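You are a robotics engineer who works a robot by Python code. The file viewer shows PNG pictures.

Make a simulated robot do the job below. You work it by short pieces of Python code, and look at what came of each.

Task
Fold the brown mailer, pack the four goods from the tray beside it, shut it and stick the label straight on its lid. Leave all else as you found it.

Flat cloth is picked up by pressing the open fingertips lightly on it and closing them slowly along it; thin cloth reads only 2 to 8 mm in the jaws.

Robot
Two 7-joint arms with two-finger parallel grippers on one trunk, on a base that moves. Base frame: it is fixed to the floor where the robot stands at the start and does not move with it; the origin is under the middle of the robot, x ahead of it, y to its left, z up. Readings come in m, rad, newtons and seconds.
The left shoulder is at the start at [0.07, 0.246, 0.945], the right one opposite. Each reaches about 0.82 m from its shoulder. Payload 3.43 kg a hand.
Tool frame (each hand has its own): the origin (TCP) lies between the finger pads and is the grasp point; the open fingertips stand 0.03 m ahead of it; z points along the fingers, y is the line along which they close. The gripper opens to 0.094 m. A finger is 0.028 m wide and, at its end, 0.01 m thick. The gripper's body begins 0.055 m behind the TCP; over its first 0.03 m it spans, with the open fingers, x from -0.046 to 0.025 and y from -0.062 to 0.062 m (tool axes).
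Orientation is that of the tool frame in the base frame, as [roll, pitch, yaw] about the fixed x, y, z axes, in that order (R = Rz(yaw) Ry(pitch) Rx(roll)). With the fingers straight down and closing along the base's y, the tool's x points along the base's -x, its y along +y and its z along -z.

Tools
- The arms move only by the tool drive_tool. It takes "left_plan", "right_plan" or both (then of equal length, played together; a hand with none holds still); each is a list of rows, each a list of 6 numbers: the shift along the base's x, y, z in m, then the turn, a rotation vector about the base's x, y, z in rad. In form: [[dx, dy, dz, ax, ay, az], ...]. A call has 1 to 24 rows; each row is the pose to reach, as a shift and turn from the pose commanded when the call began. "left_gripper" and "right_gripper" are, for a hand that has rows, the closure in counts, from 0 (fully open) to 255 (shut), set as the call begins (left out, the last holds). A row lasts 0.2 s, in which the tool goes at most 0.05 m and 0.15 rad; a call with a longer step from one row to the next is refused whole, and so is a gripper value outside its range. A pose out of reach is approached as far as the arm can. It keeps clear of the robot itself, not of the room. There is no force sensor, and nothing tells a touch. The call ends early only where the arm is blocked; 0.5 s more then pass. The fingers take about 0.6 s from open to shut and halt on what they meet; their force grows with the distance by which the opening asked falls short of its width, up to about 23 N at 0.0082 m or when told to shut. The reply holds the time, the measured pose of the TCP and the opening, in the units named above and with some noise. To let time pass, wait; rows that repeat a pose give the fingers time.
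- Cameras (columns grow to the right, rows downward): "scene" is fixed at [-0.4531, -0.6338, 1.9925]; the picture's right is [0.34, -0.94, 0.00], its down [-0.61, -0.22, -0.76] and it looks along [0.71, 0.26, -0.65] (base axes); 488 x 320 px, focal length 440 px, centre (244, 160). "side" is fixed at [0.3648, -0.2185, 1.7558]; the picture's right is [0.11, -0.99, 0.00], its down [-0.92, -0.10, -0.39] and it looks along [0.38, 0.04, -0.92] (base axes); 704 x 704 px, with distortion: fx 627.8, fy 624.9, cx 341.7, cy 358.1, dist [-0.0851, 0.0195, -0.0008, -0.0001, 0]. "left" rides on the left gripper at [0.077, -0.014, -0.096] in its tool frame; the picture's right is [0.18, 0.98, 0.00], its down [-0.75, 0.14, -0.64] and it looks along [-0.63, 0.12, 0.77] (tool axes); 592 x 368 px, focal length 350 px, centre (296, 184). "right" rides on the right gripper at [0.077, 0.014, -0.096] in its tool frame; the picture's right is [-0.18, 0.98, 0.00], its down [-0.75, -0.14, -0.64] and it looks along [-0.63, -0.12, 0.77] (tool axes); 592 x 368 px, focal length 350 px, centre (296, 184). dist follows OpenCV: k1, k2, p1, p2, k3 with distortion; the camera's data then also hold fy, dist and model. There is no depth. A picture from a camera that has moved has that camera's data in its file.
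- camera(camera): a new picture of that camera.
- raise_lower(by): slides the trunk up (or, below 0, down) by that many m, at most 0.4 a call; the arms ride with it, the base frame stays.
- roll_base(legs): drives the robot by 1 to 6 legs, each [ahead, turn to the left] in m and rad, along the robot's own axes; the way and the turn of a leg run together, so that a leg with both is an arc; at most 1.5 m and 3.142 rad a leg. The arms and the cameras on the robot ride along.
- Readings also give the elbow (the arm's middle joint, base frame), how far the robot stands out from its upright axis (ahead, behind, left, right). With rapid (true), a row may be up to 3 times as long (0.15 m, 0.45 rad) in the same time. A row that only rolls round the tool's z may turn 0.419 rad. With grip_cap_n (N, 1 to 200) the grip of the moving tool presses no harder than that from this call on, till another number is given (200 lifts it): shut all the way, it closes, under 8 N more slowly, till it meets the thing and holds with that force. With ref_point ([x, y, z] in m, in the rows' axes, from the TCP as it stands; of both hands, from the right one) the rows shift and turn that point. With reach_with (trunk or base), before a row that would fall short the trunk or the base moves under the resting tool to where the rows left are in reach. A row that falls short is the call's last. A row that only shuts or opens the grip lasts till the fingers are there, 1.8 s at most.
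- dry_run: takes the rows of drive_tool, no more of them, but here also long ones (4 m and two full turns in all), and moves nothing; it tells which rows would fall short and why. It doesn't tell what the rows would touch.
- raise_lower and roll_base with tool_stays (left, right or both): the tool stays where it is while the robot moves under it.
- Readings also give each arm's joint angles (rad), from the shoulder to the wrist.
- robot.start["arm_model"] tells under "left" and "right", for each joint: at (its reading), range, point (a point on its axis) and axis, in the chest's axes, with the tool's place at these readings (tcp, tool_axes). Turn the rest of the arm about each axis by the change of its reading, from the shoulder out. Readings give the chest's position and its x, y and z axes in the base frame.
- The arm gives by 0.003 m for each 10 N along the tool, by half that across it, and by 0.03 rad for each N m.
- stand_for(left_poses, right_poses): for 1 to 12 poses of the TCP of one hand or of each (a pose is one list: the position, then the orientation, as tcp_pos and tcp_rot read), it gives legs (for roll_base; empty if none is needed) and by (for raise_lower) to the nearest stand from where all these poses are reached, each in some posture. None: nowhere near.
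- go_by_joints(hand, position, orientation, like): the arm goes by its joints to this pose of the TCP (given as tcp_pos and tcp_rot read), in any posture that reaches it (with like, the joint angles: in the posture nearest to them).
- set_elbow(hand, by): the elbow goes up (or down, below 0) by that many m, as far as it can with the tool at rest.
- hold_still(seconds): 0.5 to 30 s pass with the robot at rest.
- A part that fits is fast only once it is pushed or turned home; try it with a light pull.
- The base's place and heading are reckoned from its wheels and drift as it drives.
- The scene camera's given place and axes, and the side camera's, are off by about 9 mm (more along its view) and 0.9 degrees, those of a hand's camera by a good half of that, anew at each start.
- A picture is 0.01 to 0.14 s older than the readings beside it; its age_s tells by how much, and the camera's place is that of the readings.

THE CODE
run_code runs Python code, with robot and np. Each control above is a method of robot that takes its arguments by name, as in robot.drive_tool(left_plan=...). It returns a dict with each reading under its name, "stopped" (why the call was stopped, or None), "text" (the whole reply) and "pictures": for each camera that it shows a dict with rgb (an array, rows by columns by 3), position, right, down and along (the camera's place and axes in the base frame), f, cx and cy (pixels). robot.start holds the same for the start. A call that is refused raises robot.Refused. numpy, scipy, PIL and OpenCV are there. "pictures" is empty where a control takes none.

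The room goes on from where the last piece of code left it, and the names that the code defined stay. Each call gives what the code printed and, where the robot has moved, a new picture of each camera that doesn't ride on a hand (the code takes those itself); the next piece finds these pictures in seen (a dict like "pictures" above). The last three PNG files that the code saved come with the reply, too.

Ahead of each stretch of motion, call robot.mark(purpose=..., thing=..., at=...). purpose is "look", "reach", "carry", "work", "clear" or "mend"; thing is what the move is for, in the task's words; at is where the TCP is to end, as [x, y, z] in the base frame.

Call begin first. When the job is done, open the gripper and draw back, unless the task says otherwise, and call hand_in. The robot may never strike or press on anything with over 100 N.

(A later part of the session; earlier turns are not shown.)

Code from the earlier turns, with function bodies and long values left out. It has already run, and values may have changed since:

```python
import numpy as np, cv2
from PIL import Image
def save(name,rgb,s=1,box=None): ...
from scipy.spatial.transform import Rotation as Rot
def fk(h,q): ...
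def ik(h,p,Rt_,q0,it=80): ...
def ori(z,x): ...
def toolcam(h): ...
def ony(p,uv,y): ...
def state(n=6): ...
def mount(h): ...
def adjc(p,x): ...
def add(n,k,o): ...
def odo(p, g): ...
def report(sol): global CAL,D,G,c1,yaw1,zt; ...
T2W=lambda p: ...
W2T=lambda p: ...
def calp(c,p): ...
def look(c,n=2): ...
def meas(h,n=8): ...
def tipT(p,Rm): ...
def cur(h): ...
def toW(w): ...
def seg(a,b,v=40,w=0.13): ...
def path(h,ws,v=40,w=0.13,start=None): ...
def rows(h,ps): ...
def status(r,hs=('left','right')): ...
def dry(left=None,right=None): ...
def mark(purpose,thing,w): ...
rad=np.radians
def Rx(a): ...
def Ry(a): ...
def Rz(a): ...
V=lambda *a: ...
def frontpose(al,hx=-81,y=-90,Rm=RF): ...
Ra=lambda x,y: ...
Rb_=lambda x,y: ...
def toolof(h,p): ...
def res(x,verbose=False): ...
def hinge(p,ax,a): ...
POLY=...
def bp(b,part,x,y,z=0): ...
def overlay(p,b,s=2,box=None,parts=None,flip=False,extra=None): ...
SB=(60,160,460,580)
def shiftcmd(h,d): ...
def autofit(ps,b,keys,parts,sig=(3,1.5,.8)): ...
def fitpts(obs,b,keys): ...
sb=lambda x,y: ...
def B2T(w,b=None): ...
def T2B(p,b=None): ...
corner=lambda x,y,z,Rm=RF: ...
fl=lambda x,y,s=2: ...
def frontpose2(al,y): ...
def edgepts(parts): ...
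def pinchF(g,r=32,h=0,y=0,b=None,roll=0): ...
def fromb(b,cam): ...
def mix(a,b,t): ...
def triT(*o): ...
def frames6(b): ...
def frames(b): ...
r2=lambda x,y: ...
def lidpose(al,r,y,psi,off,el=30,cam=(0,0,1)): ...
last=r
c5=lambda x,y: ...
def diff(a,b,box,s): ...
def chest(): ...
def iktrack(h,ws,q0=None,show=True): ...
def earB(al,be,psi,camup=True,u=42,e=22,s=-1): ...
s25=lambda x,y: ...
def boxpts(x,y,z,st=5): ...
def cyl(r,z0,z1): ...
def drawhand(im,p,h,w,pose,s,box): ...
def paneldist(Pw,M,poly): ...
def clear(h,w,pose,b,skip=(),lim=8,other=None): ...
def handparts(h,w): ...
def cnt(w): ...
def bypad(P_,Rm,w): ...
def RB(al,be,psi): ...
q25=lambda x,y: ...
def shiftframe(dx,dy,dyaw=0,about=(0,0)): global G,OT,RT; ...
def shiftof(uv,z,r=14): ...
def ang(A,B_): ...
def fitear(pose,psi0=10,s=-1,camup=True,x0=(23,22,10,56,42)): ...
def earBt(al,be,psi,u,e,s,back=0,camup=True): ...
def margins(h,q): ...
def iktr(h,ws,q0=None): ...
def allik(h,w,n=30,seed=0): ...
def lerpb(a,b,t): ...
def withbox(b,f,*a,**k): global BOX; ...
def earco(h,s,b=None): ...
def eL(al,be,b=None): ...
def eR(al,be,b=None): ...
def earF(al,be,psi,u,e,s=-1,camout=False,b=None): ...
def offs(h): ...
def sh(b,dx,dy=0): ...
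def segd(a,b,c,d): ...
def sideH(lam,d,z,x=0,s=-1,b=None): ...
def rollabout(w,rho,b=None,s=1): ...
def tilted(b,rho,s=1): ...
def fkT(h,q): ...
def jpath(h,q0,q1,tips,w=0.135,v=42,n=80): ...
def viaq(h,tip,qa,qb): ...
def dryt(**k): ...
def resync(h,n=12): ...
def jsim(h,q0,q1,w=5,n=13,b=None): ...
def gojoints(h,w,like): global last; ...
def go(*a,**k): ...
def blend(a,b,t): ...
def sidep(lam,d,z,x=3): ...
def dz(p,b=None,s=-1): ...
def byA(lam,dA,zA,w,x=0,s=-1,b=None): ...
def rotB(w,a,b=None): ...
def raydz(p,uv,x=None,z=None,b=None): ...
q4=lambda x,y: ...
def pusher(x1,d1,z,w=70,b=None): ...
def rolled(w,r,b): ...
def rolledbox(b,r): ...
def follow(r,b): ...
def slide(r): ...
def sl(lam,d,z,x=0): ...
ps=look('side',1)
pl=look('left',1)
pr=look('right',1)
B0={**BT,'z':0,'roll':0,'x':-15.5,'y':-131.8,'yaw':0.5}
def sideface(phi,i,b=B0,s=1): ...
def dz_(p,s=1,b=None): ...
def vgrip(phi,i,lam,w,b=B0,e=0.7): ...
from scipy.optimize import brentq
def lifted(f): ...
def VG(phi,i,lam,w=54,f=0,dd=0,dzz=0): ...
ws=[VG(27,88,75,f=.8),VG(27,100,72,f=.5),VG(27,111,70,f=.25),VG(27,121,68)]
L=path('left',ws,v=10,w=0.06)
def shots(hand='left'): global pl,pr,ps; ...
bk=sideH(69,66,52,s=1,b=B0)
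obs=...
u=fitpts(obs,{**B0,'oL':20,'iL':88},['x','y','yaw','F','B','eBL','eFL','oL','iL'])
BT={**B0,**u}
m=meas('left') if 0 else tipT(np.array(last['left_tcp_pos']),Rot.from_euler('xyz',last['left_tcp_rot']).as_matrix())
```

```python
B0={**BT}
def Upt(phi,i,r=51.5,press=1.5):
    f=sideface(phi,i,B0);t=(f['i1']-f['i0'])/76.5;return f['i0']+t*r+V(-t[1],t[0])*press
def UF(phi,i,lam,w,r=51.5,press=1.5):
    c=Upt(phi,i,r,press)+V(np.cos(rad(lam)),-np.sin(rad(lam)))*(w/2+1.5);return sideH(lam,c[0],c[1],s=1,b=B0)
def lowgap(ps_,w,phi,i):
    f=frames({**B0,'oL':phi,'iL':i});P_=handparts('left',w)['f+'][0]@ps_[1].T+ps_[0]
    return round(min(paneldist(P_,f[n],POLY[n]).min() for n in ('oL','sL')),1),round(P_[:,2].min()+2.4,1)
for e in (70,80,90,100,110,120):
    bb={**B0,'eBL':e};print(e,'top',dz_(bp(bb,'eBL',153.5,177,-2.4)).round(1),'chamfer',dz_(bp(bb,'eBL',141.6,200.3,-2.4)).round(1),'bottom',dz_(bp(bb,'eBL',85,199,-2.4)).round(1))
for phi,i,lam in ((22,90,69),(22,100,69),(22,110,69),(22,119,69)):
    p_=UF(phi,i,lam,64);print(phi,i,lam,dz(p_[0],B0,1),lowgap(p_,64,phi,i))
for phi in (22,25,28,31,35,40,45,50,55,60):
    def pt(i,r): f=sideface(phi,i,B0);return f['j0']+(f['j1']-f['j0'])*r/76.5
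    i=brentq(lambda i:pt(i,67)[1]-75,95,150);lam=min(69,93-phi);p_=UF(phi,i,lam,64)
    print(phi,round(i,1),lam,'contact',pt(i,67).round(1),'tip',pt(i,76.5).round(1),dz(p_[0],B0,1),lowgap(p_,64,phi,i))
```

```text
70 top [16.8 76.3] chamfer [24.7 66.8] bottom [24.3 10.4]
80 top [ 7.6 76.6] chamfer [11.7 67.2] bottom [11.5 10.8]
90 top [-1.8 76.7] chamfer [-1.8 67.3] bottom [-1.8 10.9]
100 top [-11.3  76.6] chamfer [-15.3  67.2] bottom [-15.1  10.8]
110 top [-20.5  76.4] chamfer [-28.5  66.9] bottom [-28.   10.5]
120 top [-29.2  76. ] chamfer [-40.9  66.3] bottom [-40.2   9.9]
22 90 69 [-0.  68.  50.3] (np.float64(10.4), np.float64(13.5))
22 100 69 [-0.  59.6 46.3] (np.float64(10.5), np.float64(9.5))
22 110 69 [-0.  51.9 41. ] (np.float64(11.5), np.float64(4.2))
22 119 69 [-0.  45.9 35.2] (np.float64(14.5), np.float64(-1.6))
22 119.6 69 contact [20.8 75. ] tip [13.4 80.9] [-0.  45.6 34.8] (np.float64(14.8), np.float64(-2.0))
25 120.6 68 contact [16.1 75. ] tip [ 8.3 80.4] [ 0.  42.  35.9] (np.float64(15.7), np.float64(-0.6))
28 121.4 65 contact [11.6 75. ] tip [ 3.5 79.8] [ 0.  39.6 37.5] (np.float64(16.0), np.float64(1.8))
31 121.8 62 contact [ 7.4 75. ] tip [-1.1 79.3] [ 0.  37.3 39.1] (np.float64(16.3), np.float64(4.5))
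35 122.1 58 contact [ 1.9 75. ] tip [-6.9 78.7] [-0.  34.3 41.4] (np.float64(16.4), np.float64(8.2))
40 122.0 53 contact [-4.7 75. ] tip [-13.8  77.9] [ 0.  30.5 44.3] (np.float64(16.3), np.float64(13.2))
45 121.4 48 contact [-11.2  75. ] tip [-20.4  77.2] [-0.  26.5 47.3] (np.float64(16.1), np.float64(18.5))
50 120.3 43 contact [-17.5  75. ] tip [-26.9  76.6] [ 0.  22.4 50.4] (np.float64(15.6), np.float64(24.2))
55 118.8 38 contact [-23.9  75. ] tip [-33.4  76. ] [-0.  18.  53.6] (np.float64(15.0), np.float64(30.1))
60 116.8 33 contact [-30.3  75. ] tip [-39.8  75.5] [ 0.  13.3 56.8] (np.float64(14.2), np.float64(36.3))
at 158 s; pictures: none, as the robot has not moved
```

```python
st=[(22,92,68,0.5),(22,101,62,1),(22,110,56,1.5),(22.5,119.5,50,2.5)]
ws=[UF(p,i,l,62,press=pr_) for p,i,l,pr_ in st]
for w_,(p,i,l,_) in zip(ws,st): print(dz(w_[0],B0,1),lowgap(w_,62,p,i),clear('left',62,w_,{**B0,'oL':p,'iL':i},skip=('oL','iL','sL'),lim=6))
L=path('left',ws,v=9,w=0.06);print(len(L))
E=iktr('left',L,np.array(last['left_joint angles']));print(np.round(E[1][-1],2))
d_=dryt(left=L);print(d_)
if 'every row' in str(d_) or d_ is None:
    mark('work','left side wall of the mailer',ws[-1])
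    go(left=L[:4],right=[cur('right')],lg=cnt(62))
    shots()
```

```text
[ 0.  67.4 51.2] (np.float64(8.6), np.float64(15.5)) []
[ 0.  62.4 48.7] (np.float64(8.3), np.float64(14.9)) []
[ 0.  58.1 45.4] (np.float64(8.8), np.float64(13.8)) []
[-0.  53.3 40.8] (np.float64(9.7), np.float64(11.8)) ['f-/eFL 5']
7
[ 2.13  1.    0.89  1.85 -0.2  -1.01  0.55]
every row is in reach
left tip [-16.1  54.7  48.2] off [0.5 1.1 1.1] rot off [ 0.1 -0.3 -0.2] w 0.062 q [2.04, 1.075, 0.949, 1.836, -0.068, -1.025, 0.396] elbow [-289.  421.  240.]
right tip [ -16.3 -255.7    3. ] off [-1.4 -2.1 -0.5] rot off [-0.5 -0.3 -0.1] w 0.013 q [2.29, 0.695, 0.822, 1.848, -0.681, -1.452, 1.29] elbow [-242. -483.  321.]
t 159.1
at 159 s; pictures: scene, side, a.png, b.png
```

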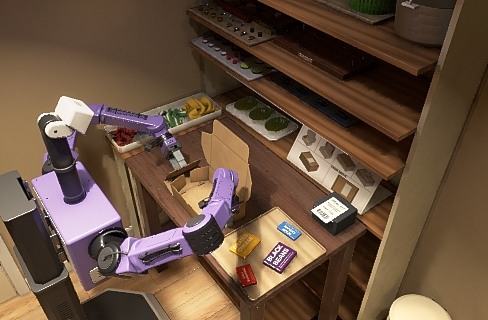

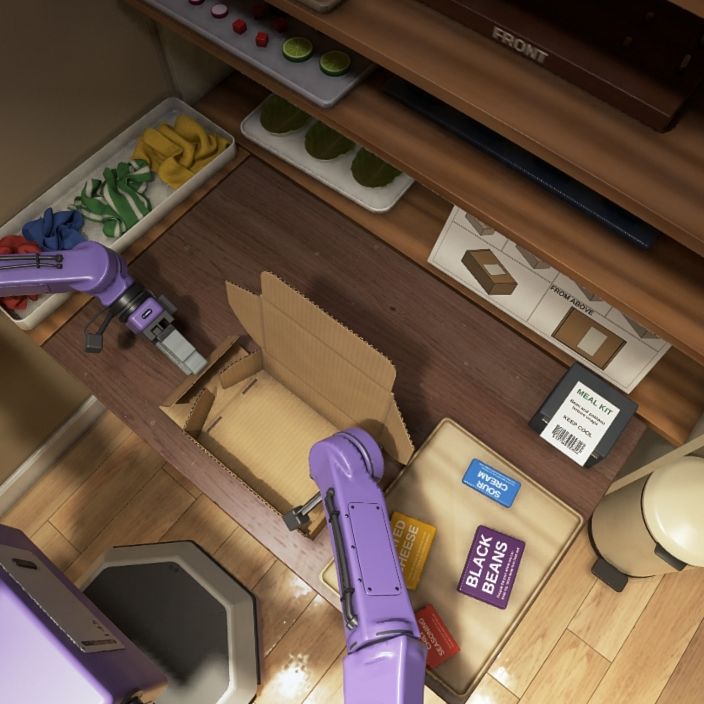

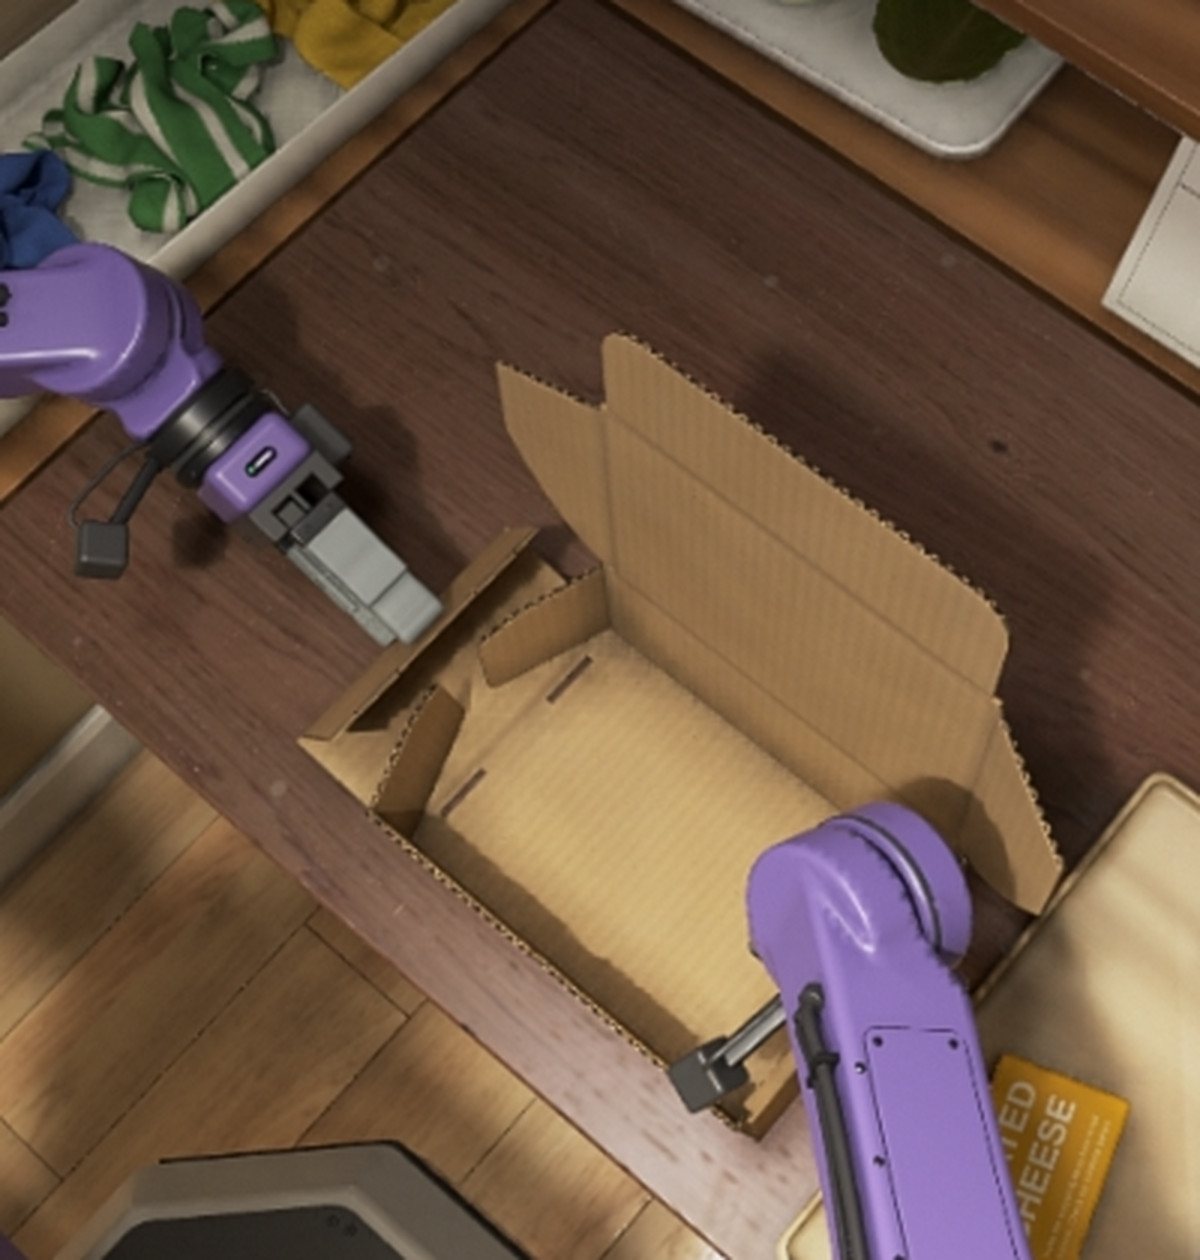

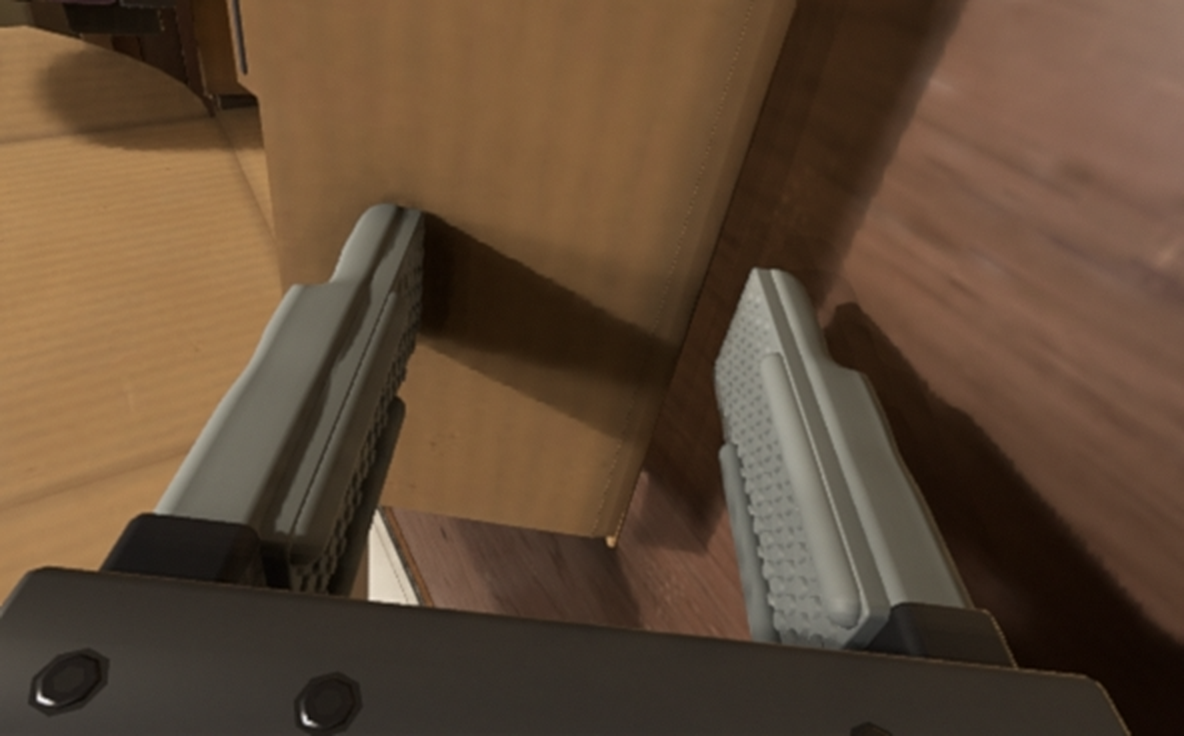

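```python
st=[(23,120.2,49,3),(25,121,47,3),(28,121.7,45,3),(31,122.1,43,3)]
ws=[UF(p,i,l,62,press=pr_) for p,i,l,pr_ in st]
L2=L[4:6]+path('left',ws,v=7,w=0.06,start=L[5]);print(len(L2))
go(left=L2,right=[cur('right')])
shots('both')
```

```text
7
left tip [-17.9  39.1  48.3] off [-1.2  1.3  3.3] rot off [ 0.2 -0.3 -0.2] w 0.0624 q [2.239, 0.899, 0.836, 1.861, -0.253, -1.012, 0.67] elbow [-274.  389.  290.]
right tip [ -15.5 -255.3    3. ] off [-0.6 -1.7 -0.5] rot off [-0.4 -0.5  0.1] w 0.013 q [2.288, 0.693, 0.824, 1.847, -0.684, -1.45, 1.288] elbow [-242. -483.  321.]
t 161.1
at 161 s; pictures: scene, side, a.png, b.png
```

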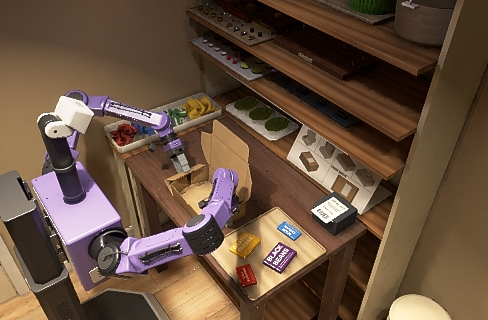

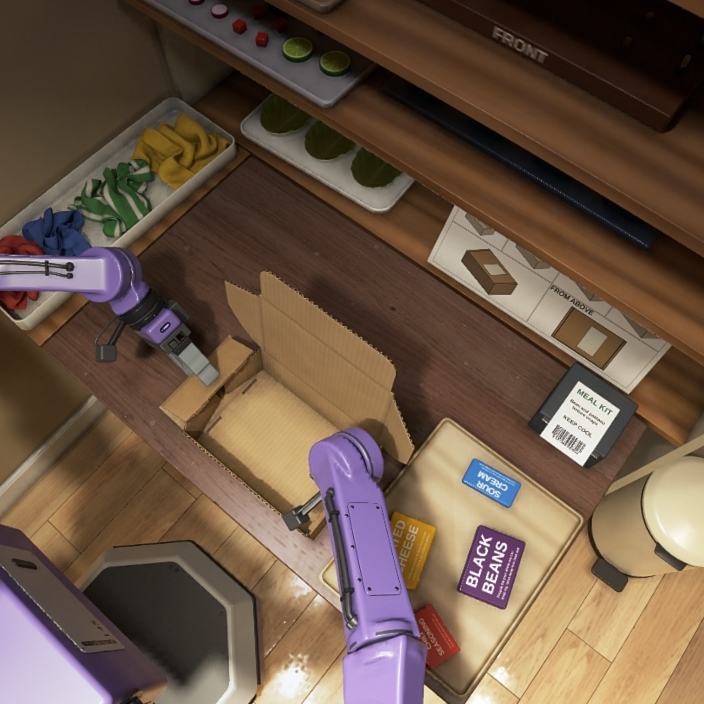

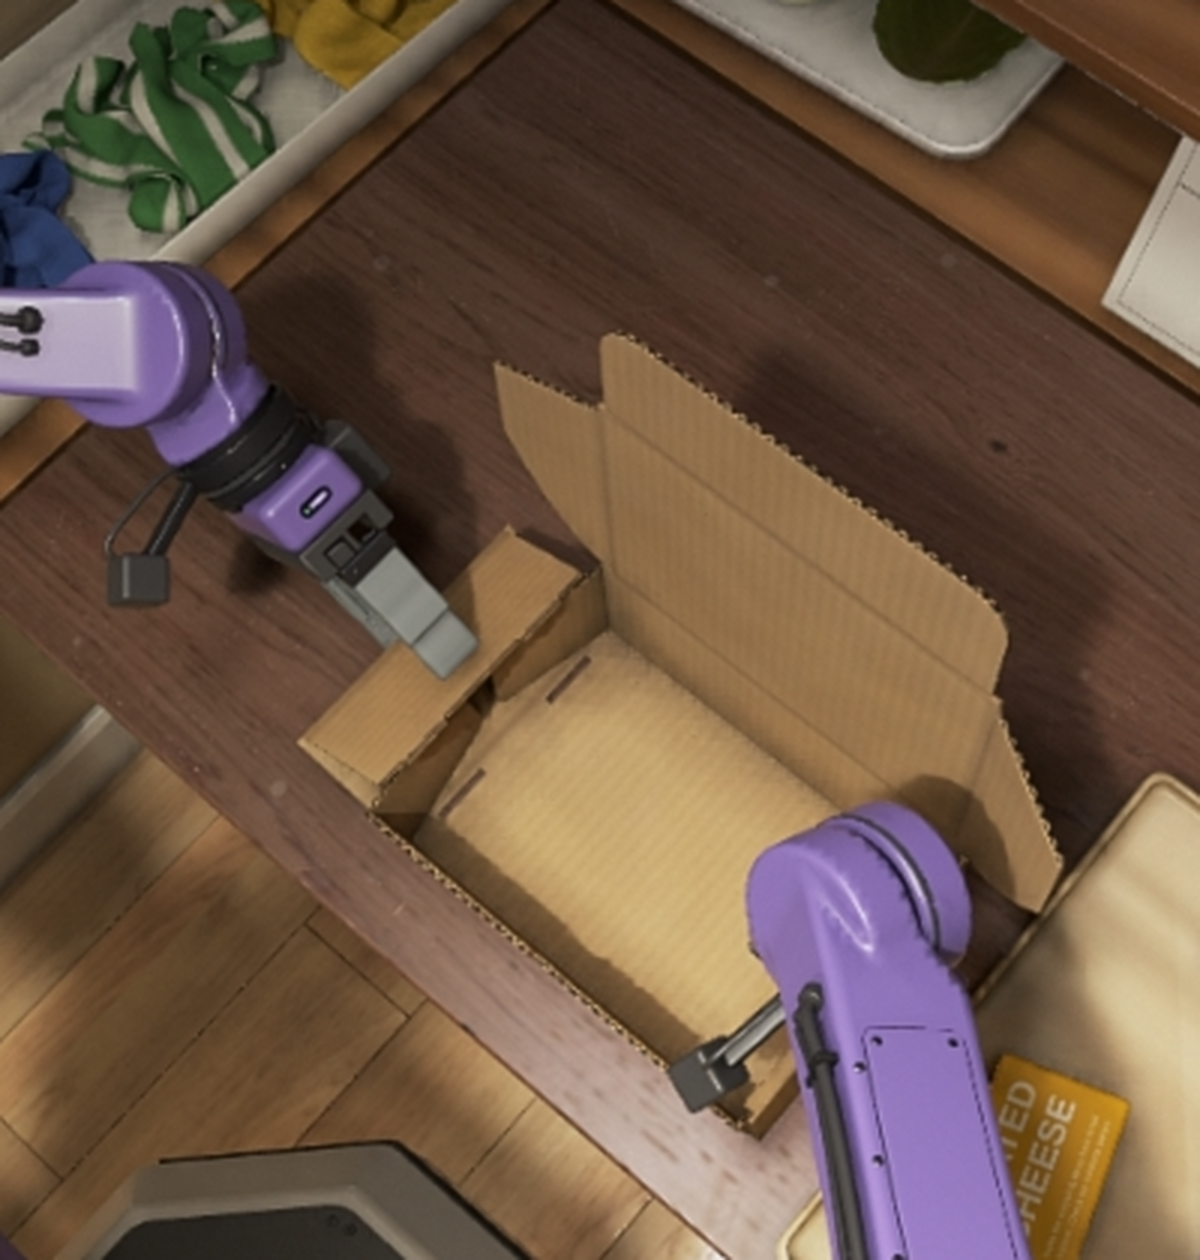

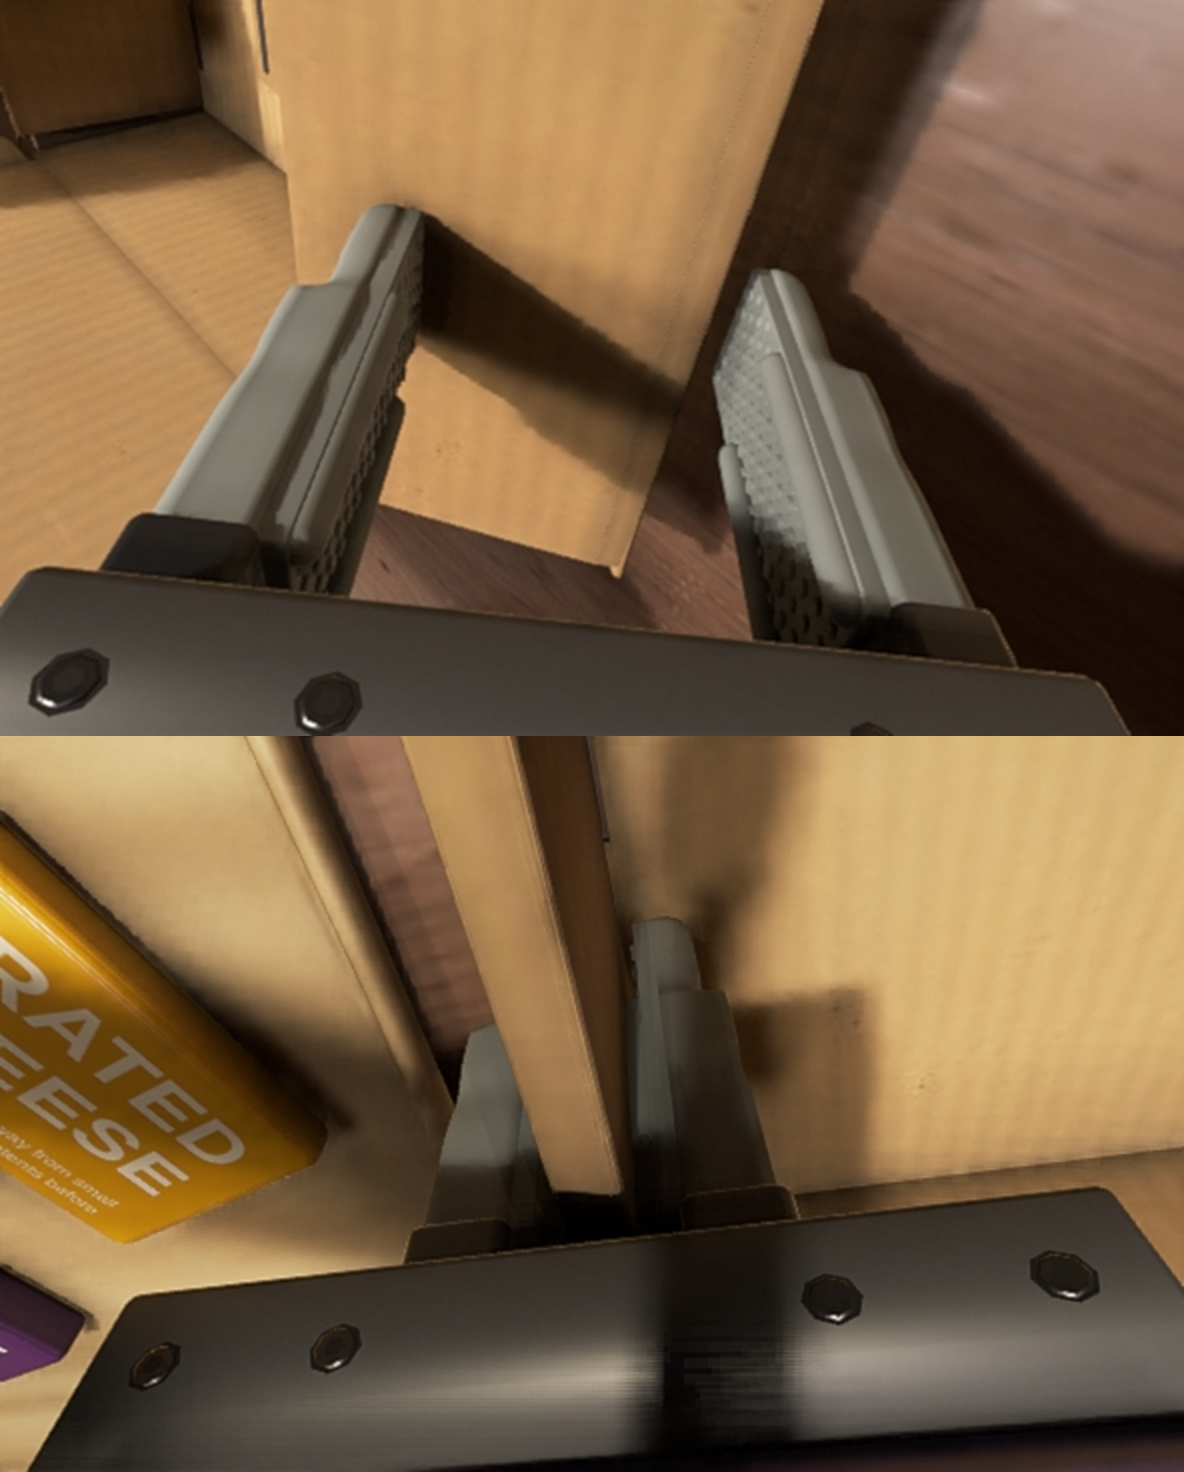

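```python
obs=[(ps,sb(298,742),'oL',(-83.5,204.5,-1)),(ps,sb(509,526),'oL',(82.5,204.5,-1)),(ps,sb(378,784),'iL',(-76,287,-2.4)),(ps,sb(583,573),'iL',(76,287,-2.4)),
(ps,sb(442,815),'base',(-60,119.7)),(ps,sb(483,771),'base',(-27,119.7)),(ps,sb(549,700),'base',(27,119.7)),(ps,sb(588,658),'base',(60,119.7)),
(ps,sb(603,406),'lid',(319,115.5)),(ps,sb(996,697),'lid',(319,-115.5)),(ps,sb(500,698),'eBL',(85,199)),(ps,sb(481,716),'eFL',(-85.5,199)),(ps,sb(370,810),'eFL',(-157.5,122.5)),
(pl,r2(619,577),'oL',(82.5,204.5,-2.4))]
u=fitpts(obs,{**B0,'oL':30,'iL':120},['x','y','yaw','F','B','eBL','eFL','oL','iL']);print(u)
BT={**B0,**u}
def rep(BT):
    f=sideface(BT['oL'],BT['iL'],BT);t=(f['i1']-f['i0'])/76.5;n=V(-t[1],t[0])
    m=tipT(np.array(last['left_tcp_pos']),Rot.from_euler('xyz',last['left_tcp_rot']).as_matrix());g=last['left_width']*500+1.5
    U=dz_(m[0]-m[1]@V(0,g,0));print('U',U.round(1),'r',round((U-f['i0'])@t,1),'pen',round((U-f['i0'])@n,1),'lower',dz_(m[0]+m[1]@V(0,g,0)).round(1),'tip',f['j1'].round(1),'fold',f['o1'].round(1))
    for k,xy in(('eBL',(153.5,177)),('eFL',(-154,177))):
        e=dz_(bp(BT,k,*xy,-1.2));print(k,e.round(1),'r',round((e-f['j0'])@t,1),'gap',round((e-f['j0'])@n,1))
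rep(BT)
save('a.png',ps['rgb'],6,(150,320,290,450));Image.fromarray(overlay(ps,BT,6,(150,320,290,450))).save('b.png')
```

```text
res [ 0.1 -0.2  0.  -0.4  0.5  0.2 -0.8 -0.  -0.2 -0.5 -0.1 -0.6 -0.1 -0.5  0.  -0.6 -1.1 -1.3  1.7  1.5 -0.7  0.5 -0.3  0.6  0.5  0.5 -0.  -0. ]
{'x': -16.79, 'y': -132.01, 'yaw': 0.04, 'F': 84.6, 'B': 83.92, 'eBL': 78.01, 'eFL': 77.49, 'oL': 30.61, 'iL': 122.33}
U [21.8 70.6] r 52.7 pen -0.6 lower [69.8 26.1] tip [-0.7 78.8] fold [68.8 38. ]
eBL [ 8.6 76.5] r 67.2 gap -2.2
eFL [ 8.9 76. ] r 66.7 gap -1.9
at 161 s; pictures: a.png, b.png
```

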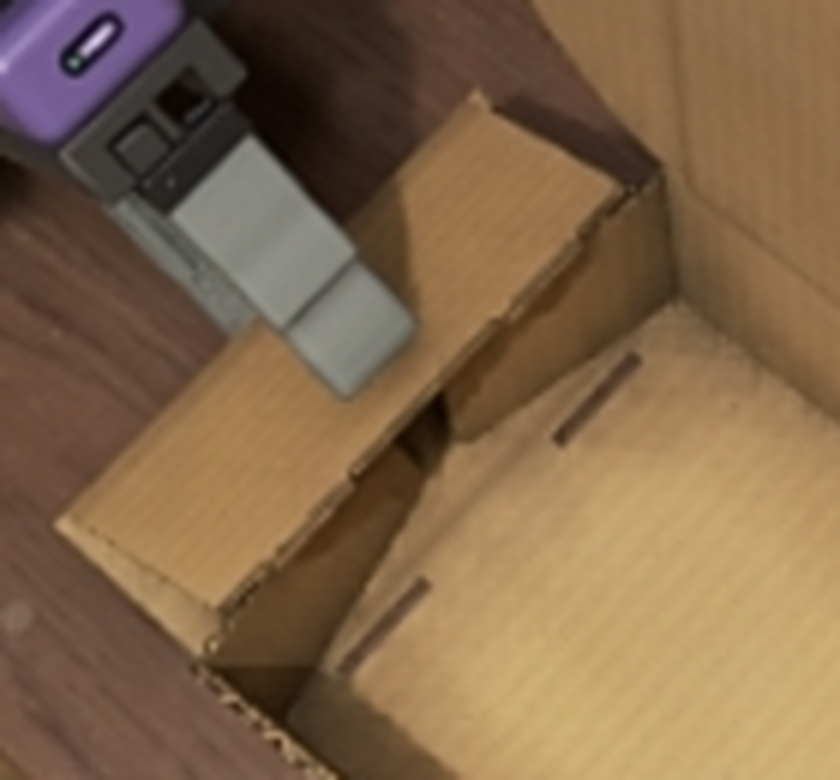

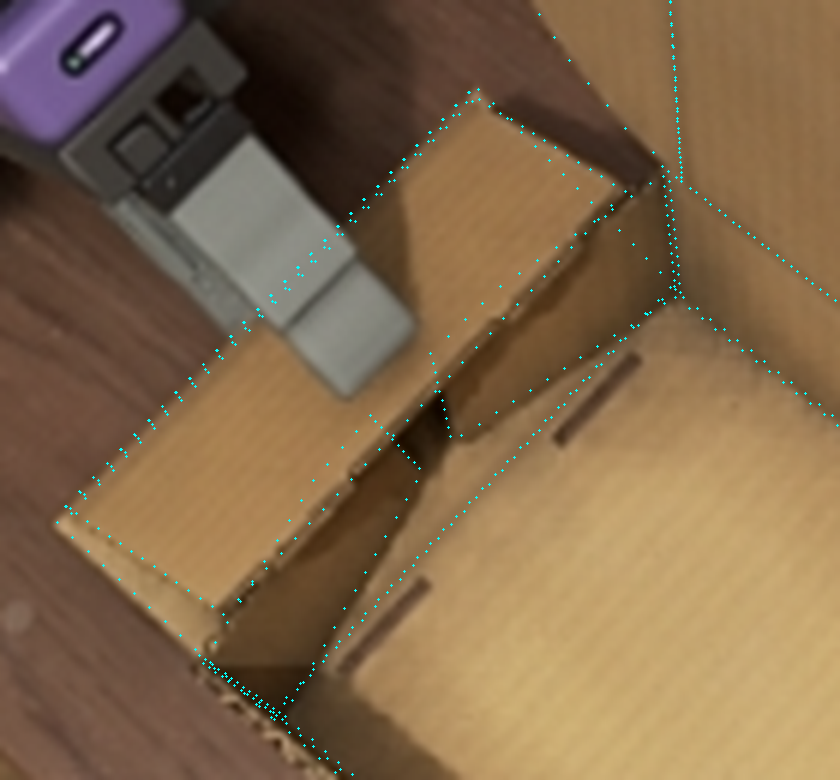

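```python
st=[]
for phi,lam in ((35,41),(40,38.5),(45,36),(50,33.5),(55,31)):
    def pt(i,r): f=sideface(phi,i,B0);return f['j0']+(f['j1']-f['j0'])*r/76.5
    def g(i):
        a=pt(i,67);b=pt(i,0)
        return (a[1] if a[0]>-2 else b[1]+(a[1]-b[1])*(b[0]+2)/(b[0]-a[0]))-(75 if phi<=40 else 75.5)
    st.append((phi,round(brentq(g,95,150),1),lam,3))
st+=[(62,109,28,2),(70,104,25,1.5),(80,101,21.5,1.5),(88,100,18,1.5)]
for p,i,l,pr_ in st:
    a=UF(p,i,l,62,press=pr_);b=UF(p,i,l,54,press=pr_)
    print(p,i,l,dz(a[0],B0,1),lowgap(a,62,p,i),lowgap(b,54,p,i),clear('left',62,a,{**B0,'oL':p,'iL':i,'eBL':90,'eFL':90},skip=('oL','iL','sL'),lim=5,other=('right',13,cur('right'))))
print(dz(byA(18,1.8,54,54,s=1,b=B0)[0],B0,1),dz(UF(88,100,18,54)[0],B0,1))
ws=[UF(p,i,l,62,press=pr_) for p,i,l,pr_ in st]
L=path('left',ws,v=11,w=0.07);print(len(L))
E=iktr('left',L+[sideH(-5,-2.5,3,s=1,b=B0)],np.array(last['left_joint angles']));print(np.round(E[1][-2:],2),np.round(E[0],1))
```

```text
35 122.1 41 [ 0.  40.5 47.1] (np.float64(10.2), np.float64(22.6)) (np.float64(3.1), np.float64(27.9)) []
40 121.3 38.5 [ 0.  35.5 50.1] (np.float64(10.1), np.float64(26.9)) (np.float64(2.5), np.float64(31.9)) []
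45 118.9 36 [-0.  30.7 53.9] (np.float64(10.0), np.float64(32.2)) (np.float64(2.4), np.float64(36.9)) []
50 117.0 33.5 [ 0.  25.4 56.9] (np.float64(10.0), np.float64(36.7)) (np.float64(2.3), np.float64(41.1)) []
55 115.3 31 [ 0.  19.8 59.2] (np.float64(10.1), np.float64(40.5)) (np.float64(2.2), np.float64(44.6)) []
62 109 28 [-0.  12.1 65.9] (np.float64(9.5), np.float64(49.1)) (np.float64(2.5), np.float64(52.8)) []
70 104 25 [-0.   2.  69.5] (np.float64(8.9), np.float64(54.5)) (np.float64(1.0), np.float64(57.9)) []
80 101 21.5 [  0.  -11.4  68.1] (np.float64(7.4), np.float64(55.4)) (np.float64(0.0), np.float64(58.4)) []
88 100 18 [ -0.  -21.7  64.3] (np.float64(6.0), np.float64(54.0)) (np.float64(0.0), np.float64(56.5)) []
[ -0.  -25.3  62.8] [  0.  -25.6  65.5]
13
[[ 2.4   0.4   0.81  1.72 -0.27 -1.15  1.07]
 [ 2.39  0.09  0.7   1.64 -0.33 -1.27  1.24]] [0. 0. 0. 0. 0. 0. 0. 0. 0. 0. 0. 0. 0. 0.]
at 161 s; pictures: none, as the robot has not moved
```

```python
L=path('left',ws[:6],v=10,w=0.07)
mark('work','left side wall of the mailer',ws[-1])
go(left=L,right=[cur('right')])
shots()
```

```text
left tip [-18.3   4.9  66.6] off [-1.5 -0.6  0.7] rot off [ 0.2 -0.2 -0.6] w 0.0618 q [2.375, 0.635, 0.817, 1.808, -0.29, -1.103, 0.935] elbow [-252.  330.  347.]
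right tip [ -15.6 -255.3    3. ] off [-0.7 -1.7 -0.5] rot off [-0.4 -0.4 -0.1] w 0.013 q [2.29, 0.693, 0.824, 1.847, -0.681, -1.452, 1.288] elbow [-241. -486.  322.]
t 163.1
at 163 s; pictures: scene, side, a.png, b.png
```

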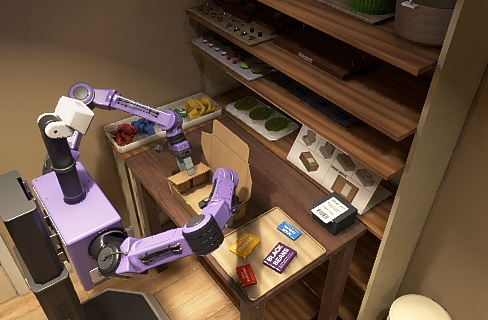

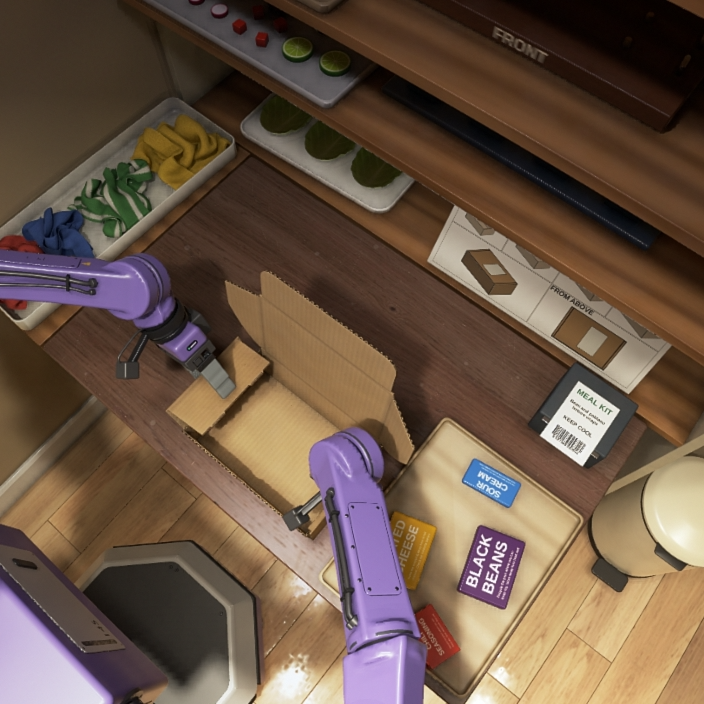

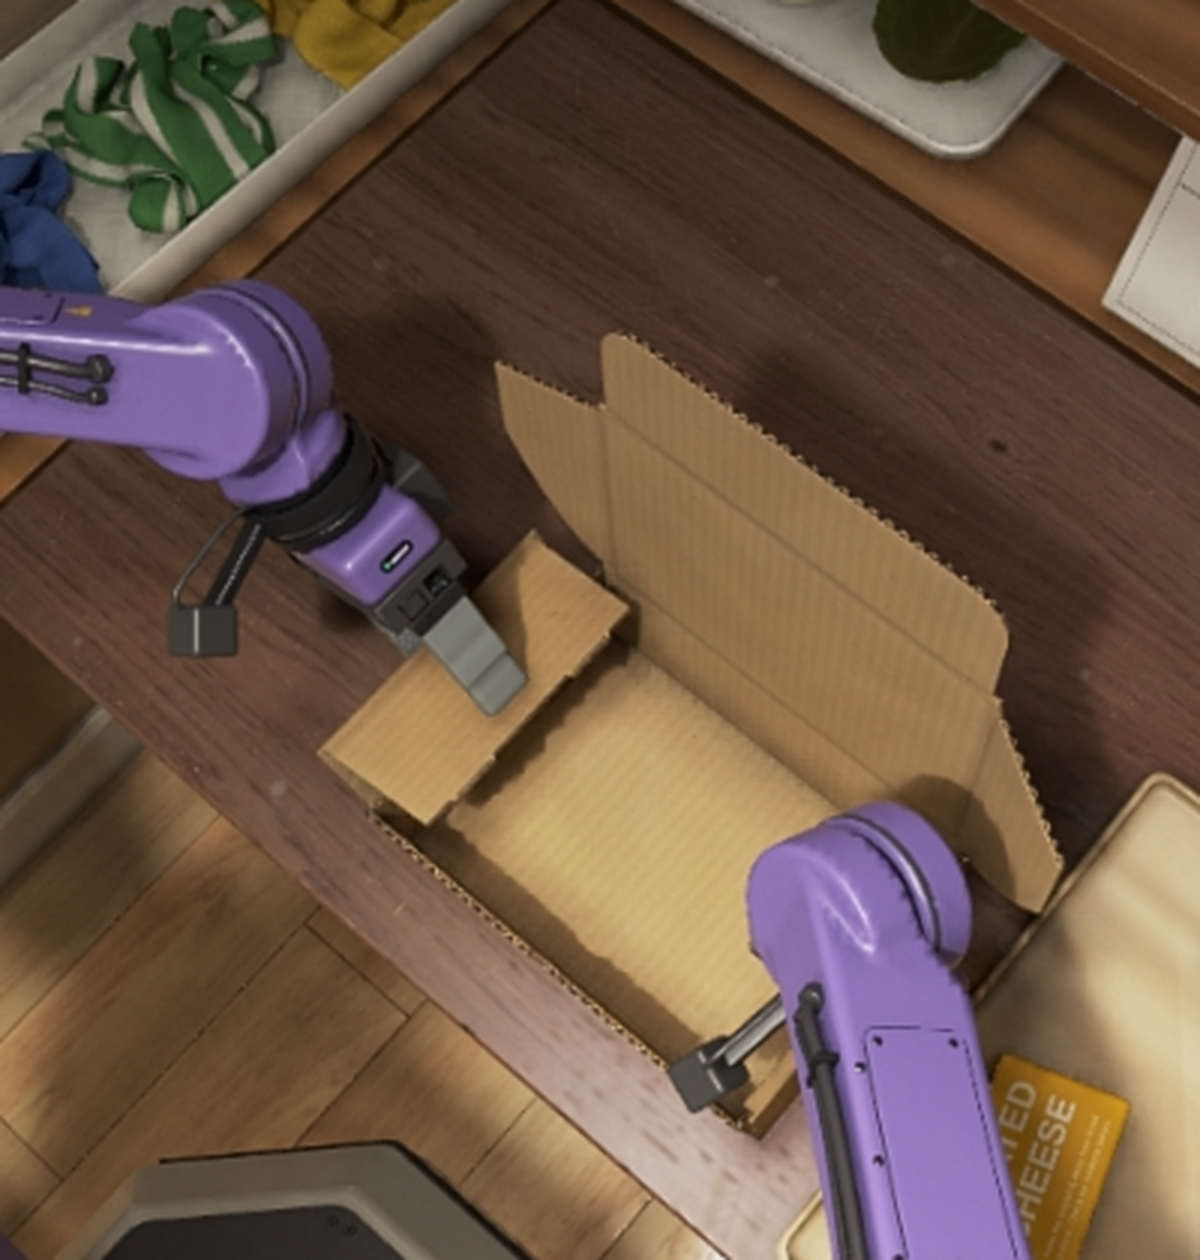

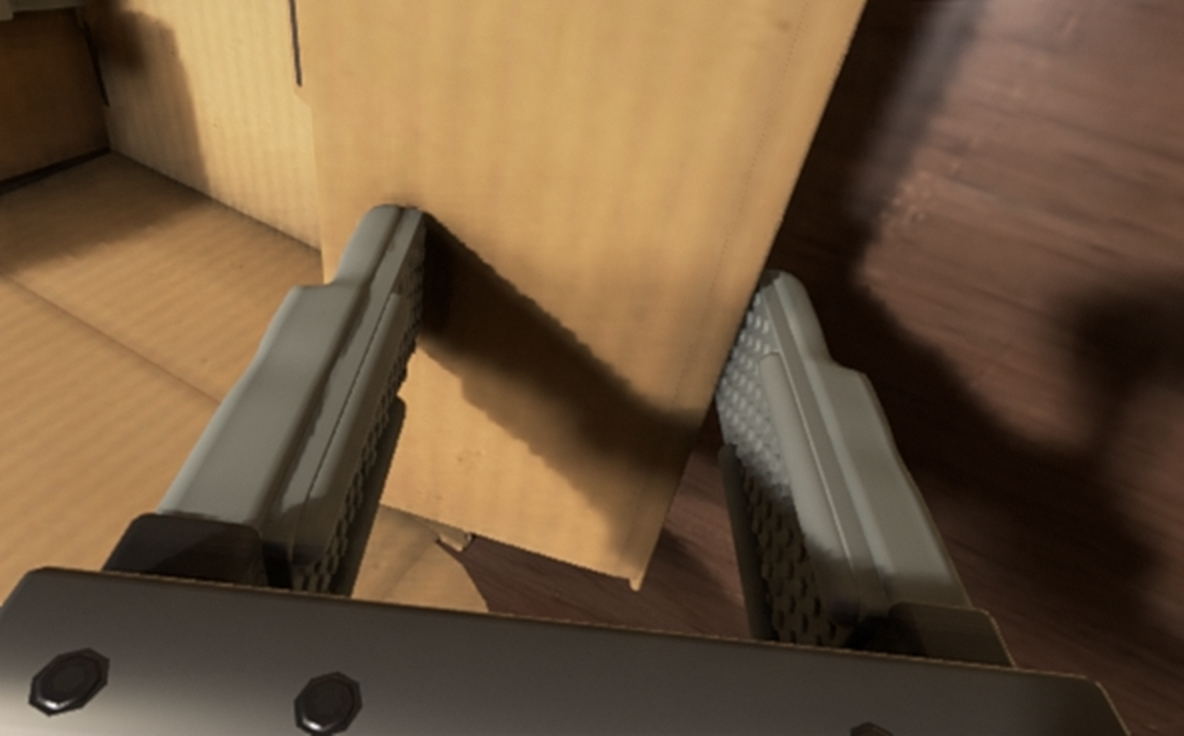

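```python
obs=[(ps,sb(319,752),'oL',(-83.5,204.5,-1)),(ps,sb(534,531),'oL',(82.5,204.5,-1)),(ps,sb(427,824),'iL',(-76,287,-2.4)),(ps,sb(630,607),'iL',(76,287,-2.4)),
(ps,sb(603,406),'lid',(319,115.5)),(ps,sb(996,697),'lid',(319,-115.5)),(ps,sb(370,810),'eFL',(-157.5,122.5)),
(pl,r2(638,589),'oL',(82.5,204.5,-2.4))]
u=fitpts(obs,{**BT,'oL':60,'iL':110},['oL','iL']);print(u)
BT={**BT,**u};rep(BT)
```

```text
res [-0.5  0.6 -0.2 -0.2 -0.2  0.1 -0.8  0.5 -1.  -1.3  1.7  1.5  0.5  0.5 -0.2 -3.2]
{'oL': 56.2, 'iL': 114.57}
U [-17.1  81.7] r 60.0 pen -1.0 lower [40.2 51.5] tip [-34.  81.] fold [45.1 63.8]
eBL [ 8.6 76.5] r 33.8 gap -2.4
eFL [ 8.9 76. ] r 33.4 gap -1.9
at 163 s; pictures: none, as the robot has not moved
```

```python
def VG(phi,i,lam,w=54):
    c,ra,rb=vgrip(phi,i,lam,w,B0,e=1.5);print(phi,i,lam,c.round(1),round(ra),round(rb));return sideH(lam,c[0],c[1],s=1,b=B0)
ws=[VG(61,111,28),VG(68,106,27),VG(78,102,23),byA(18,2.5,55,54,s=1,b=B0)]
print(dz(cur('left')[0],B0,1),dz(ws[-1][0],B0,1))
L=path('left',ws,v=11,w=0.07);print(len(L))
go(left=L,right=[cur('right')],lg=cnt(54))
shots()
```

```text
61 111 28 [ 7.5 68.6] 14 54
68 106 27 [-0.2 70.9] 15 52
78 102 23 [-12.1  70.8] 17 51
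[-0.  12.1 65.9] [ -0.  -24.6  63.8]
6
left tip [-16.  -30.7  67.3] off [0.8 0.6 3.5] rot off [ 0.3 -0.5 -0.3] w 0.0548 q [2.4, 0.403, 0.833, 1.721, -0.284, -1.162, 1.091] elbow [-239.  268.  369.]
right tip [ -15.5 -255.2    2.9] off [-0.6 -1.6 -0.6] rot off [-0.4 -0.5 -0.1] w 0.013 q [2.29, 0.693, 0.824, 1.848, -0.684, -1.45, 1.29] elbow [-240. -485.  322.]
t 164.9
at 165 s; pictures: scene, side, a.png, b.png
```

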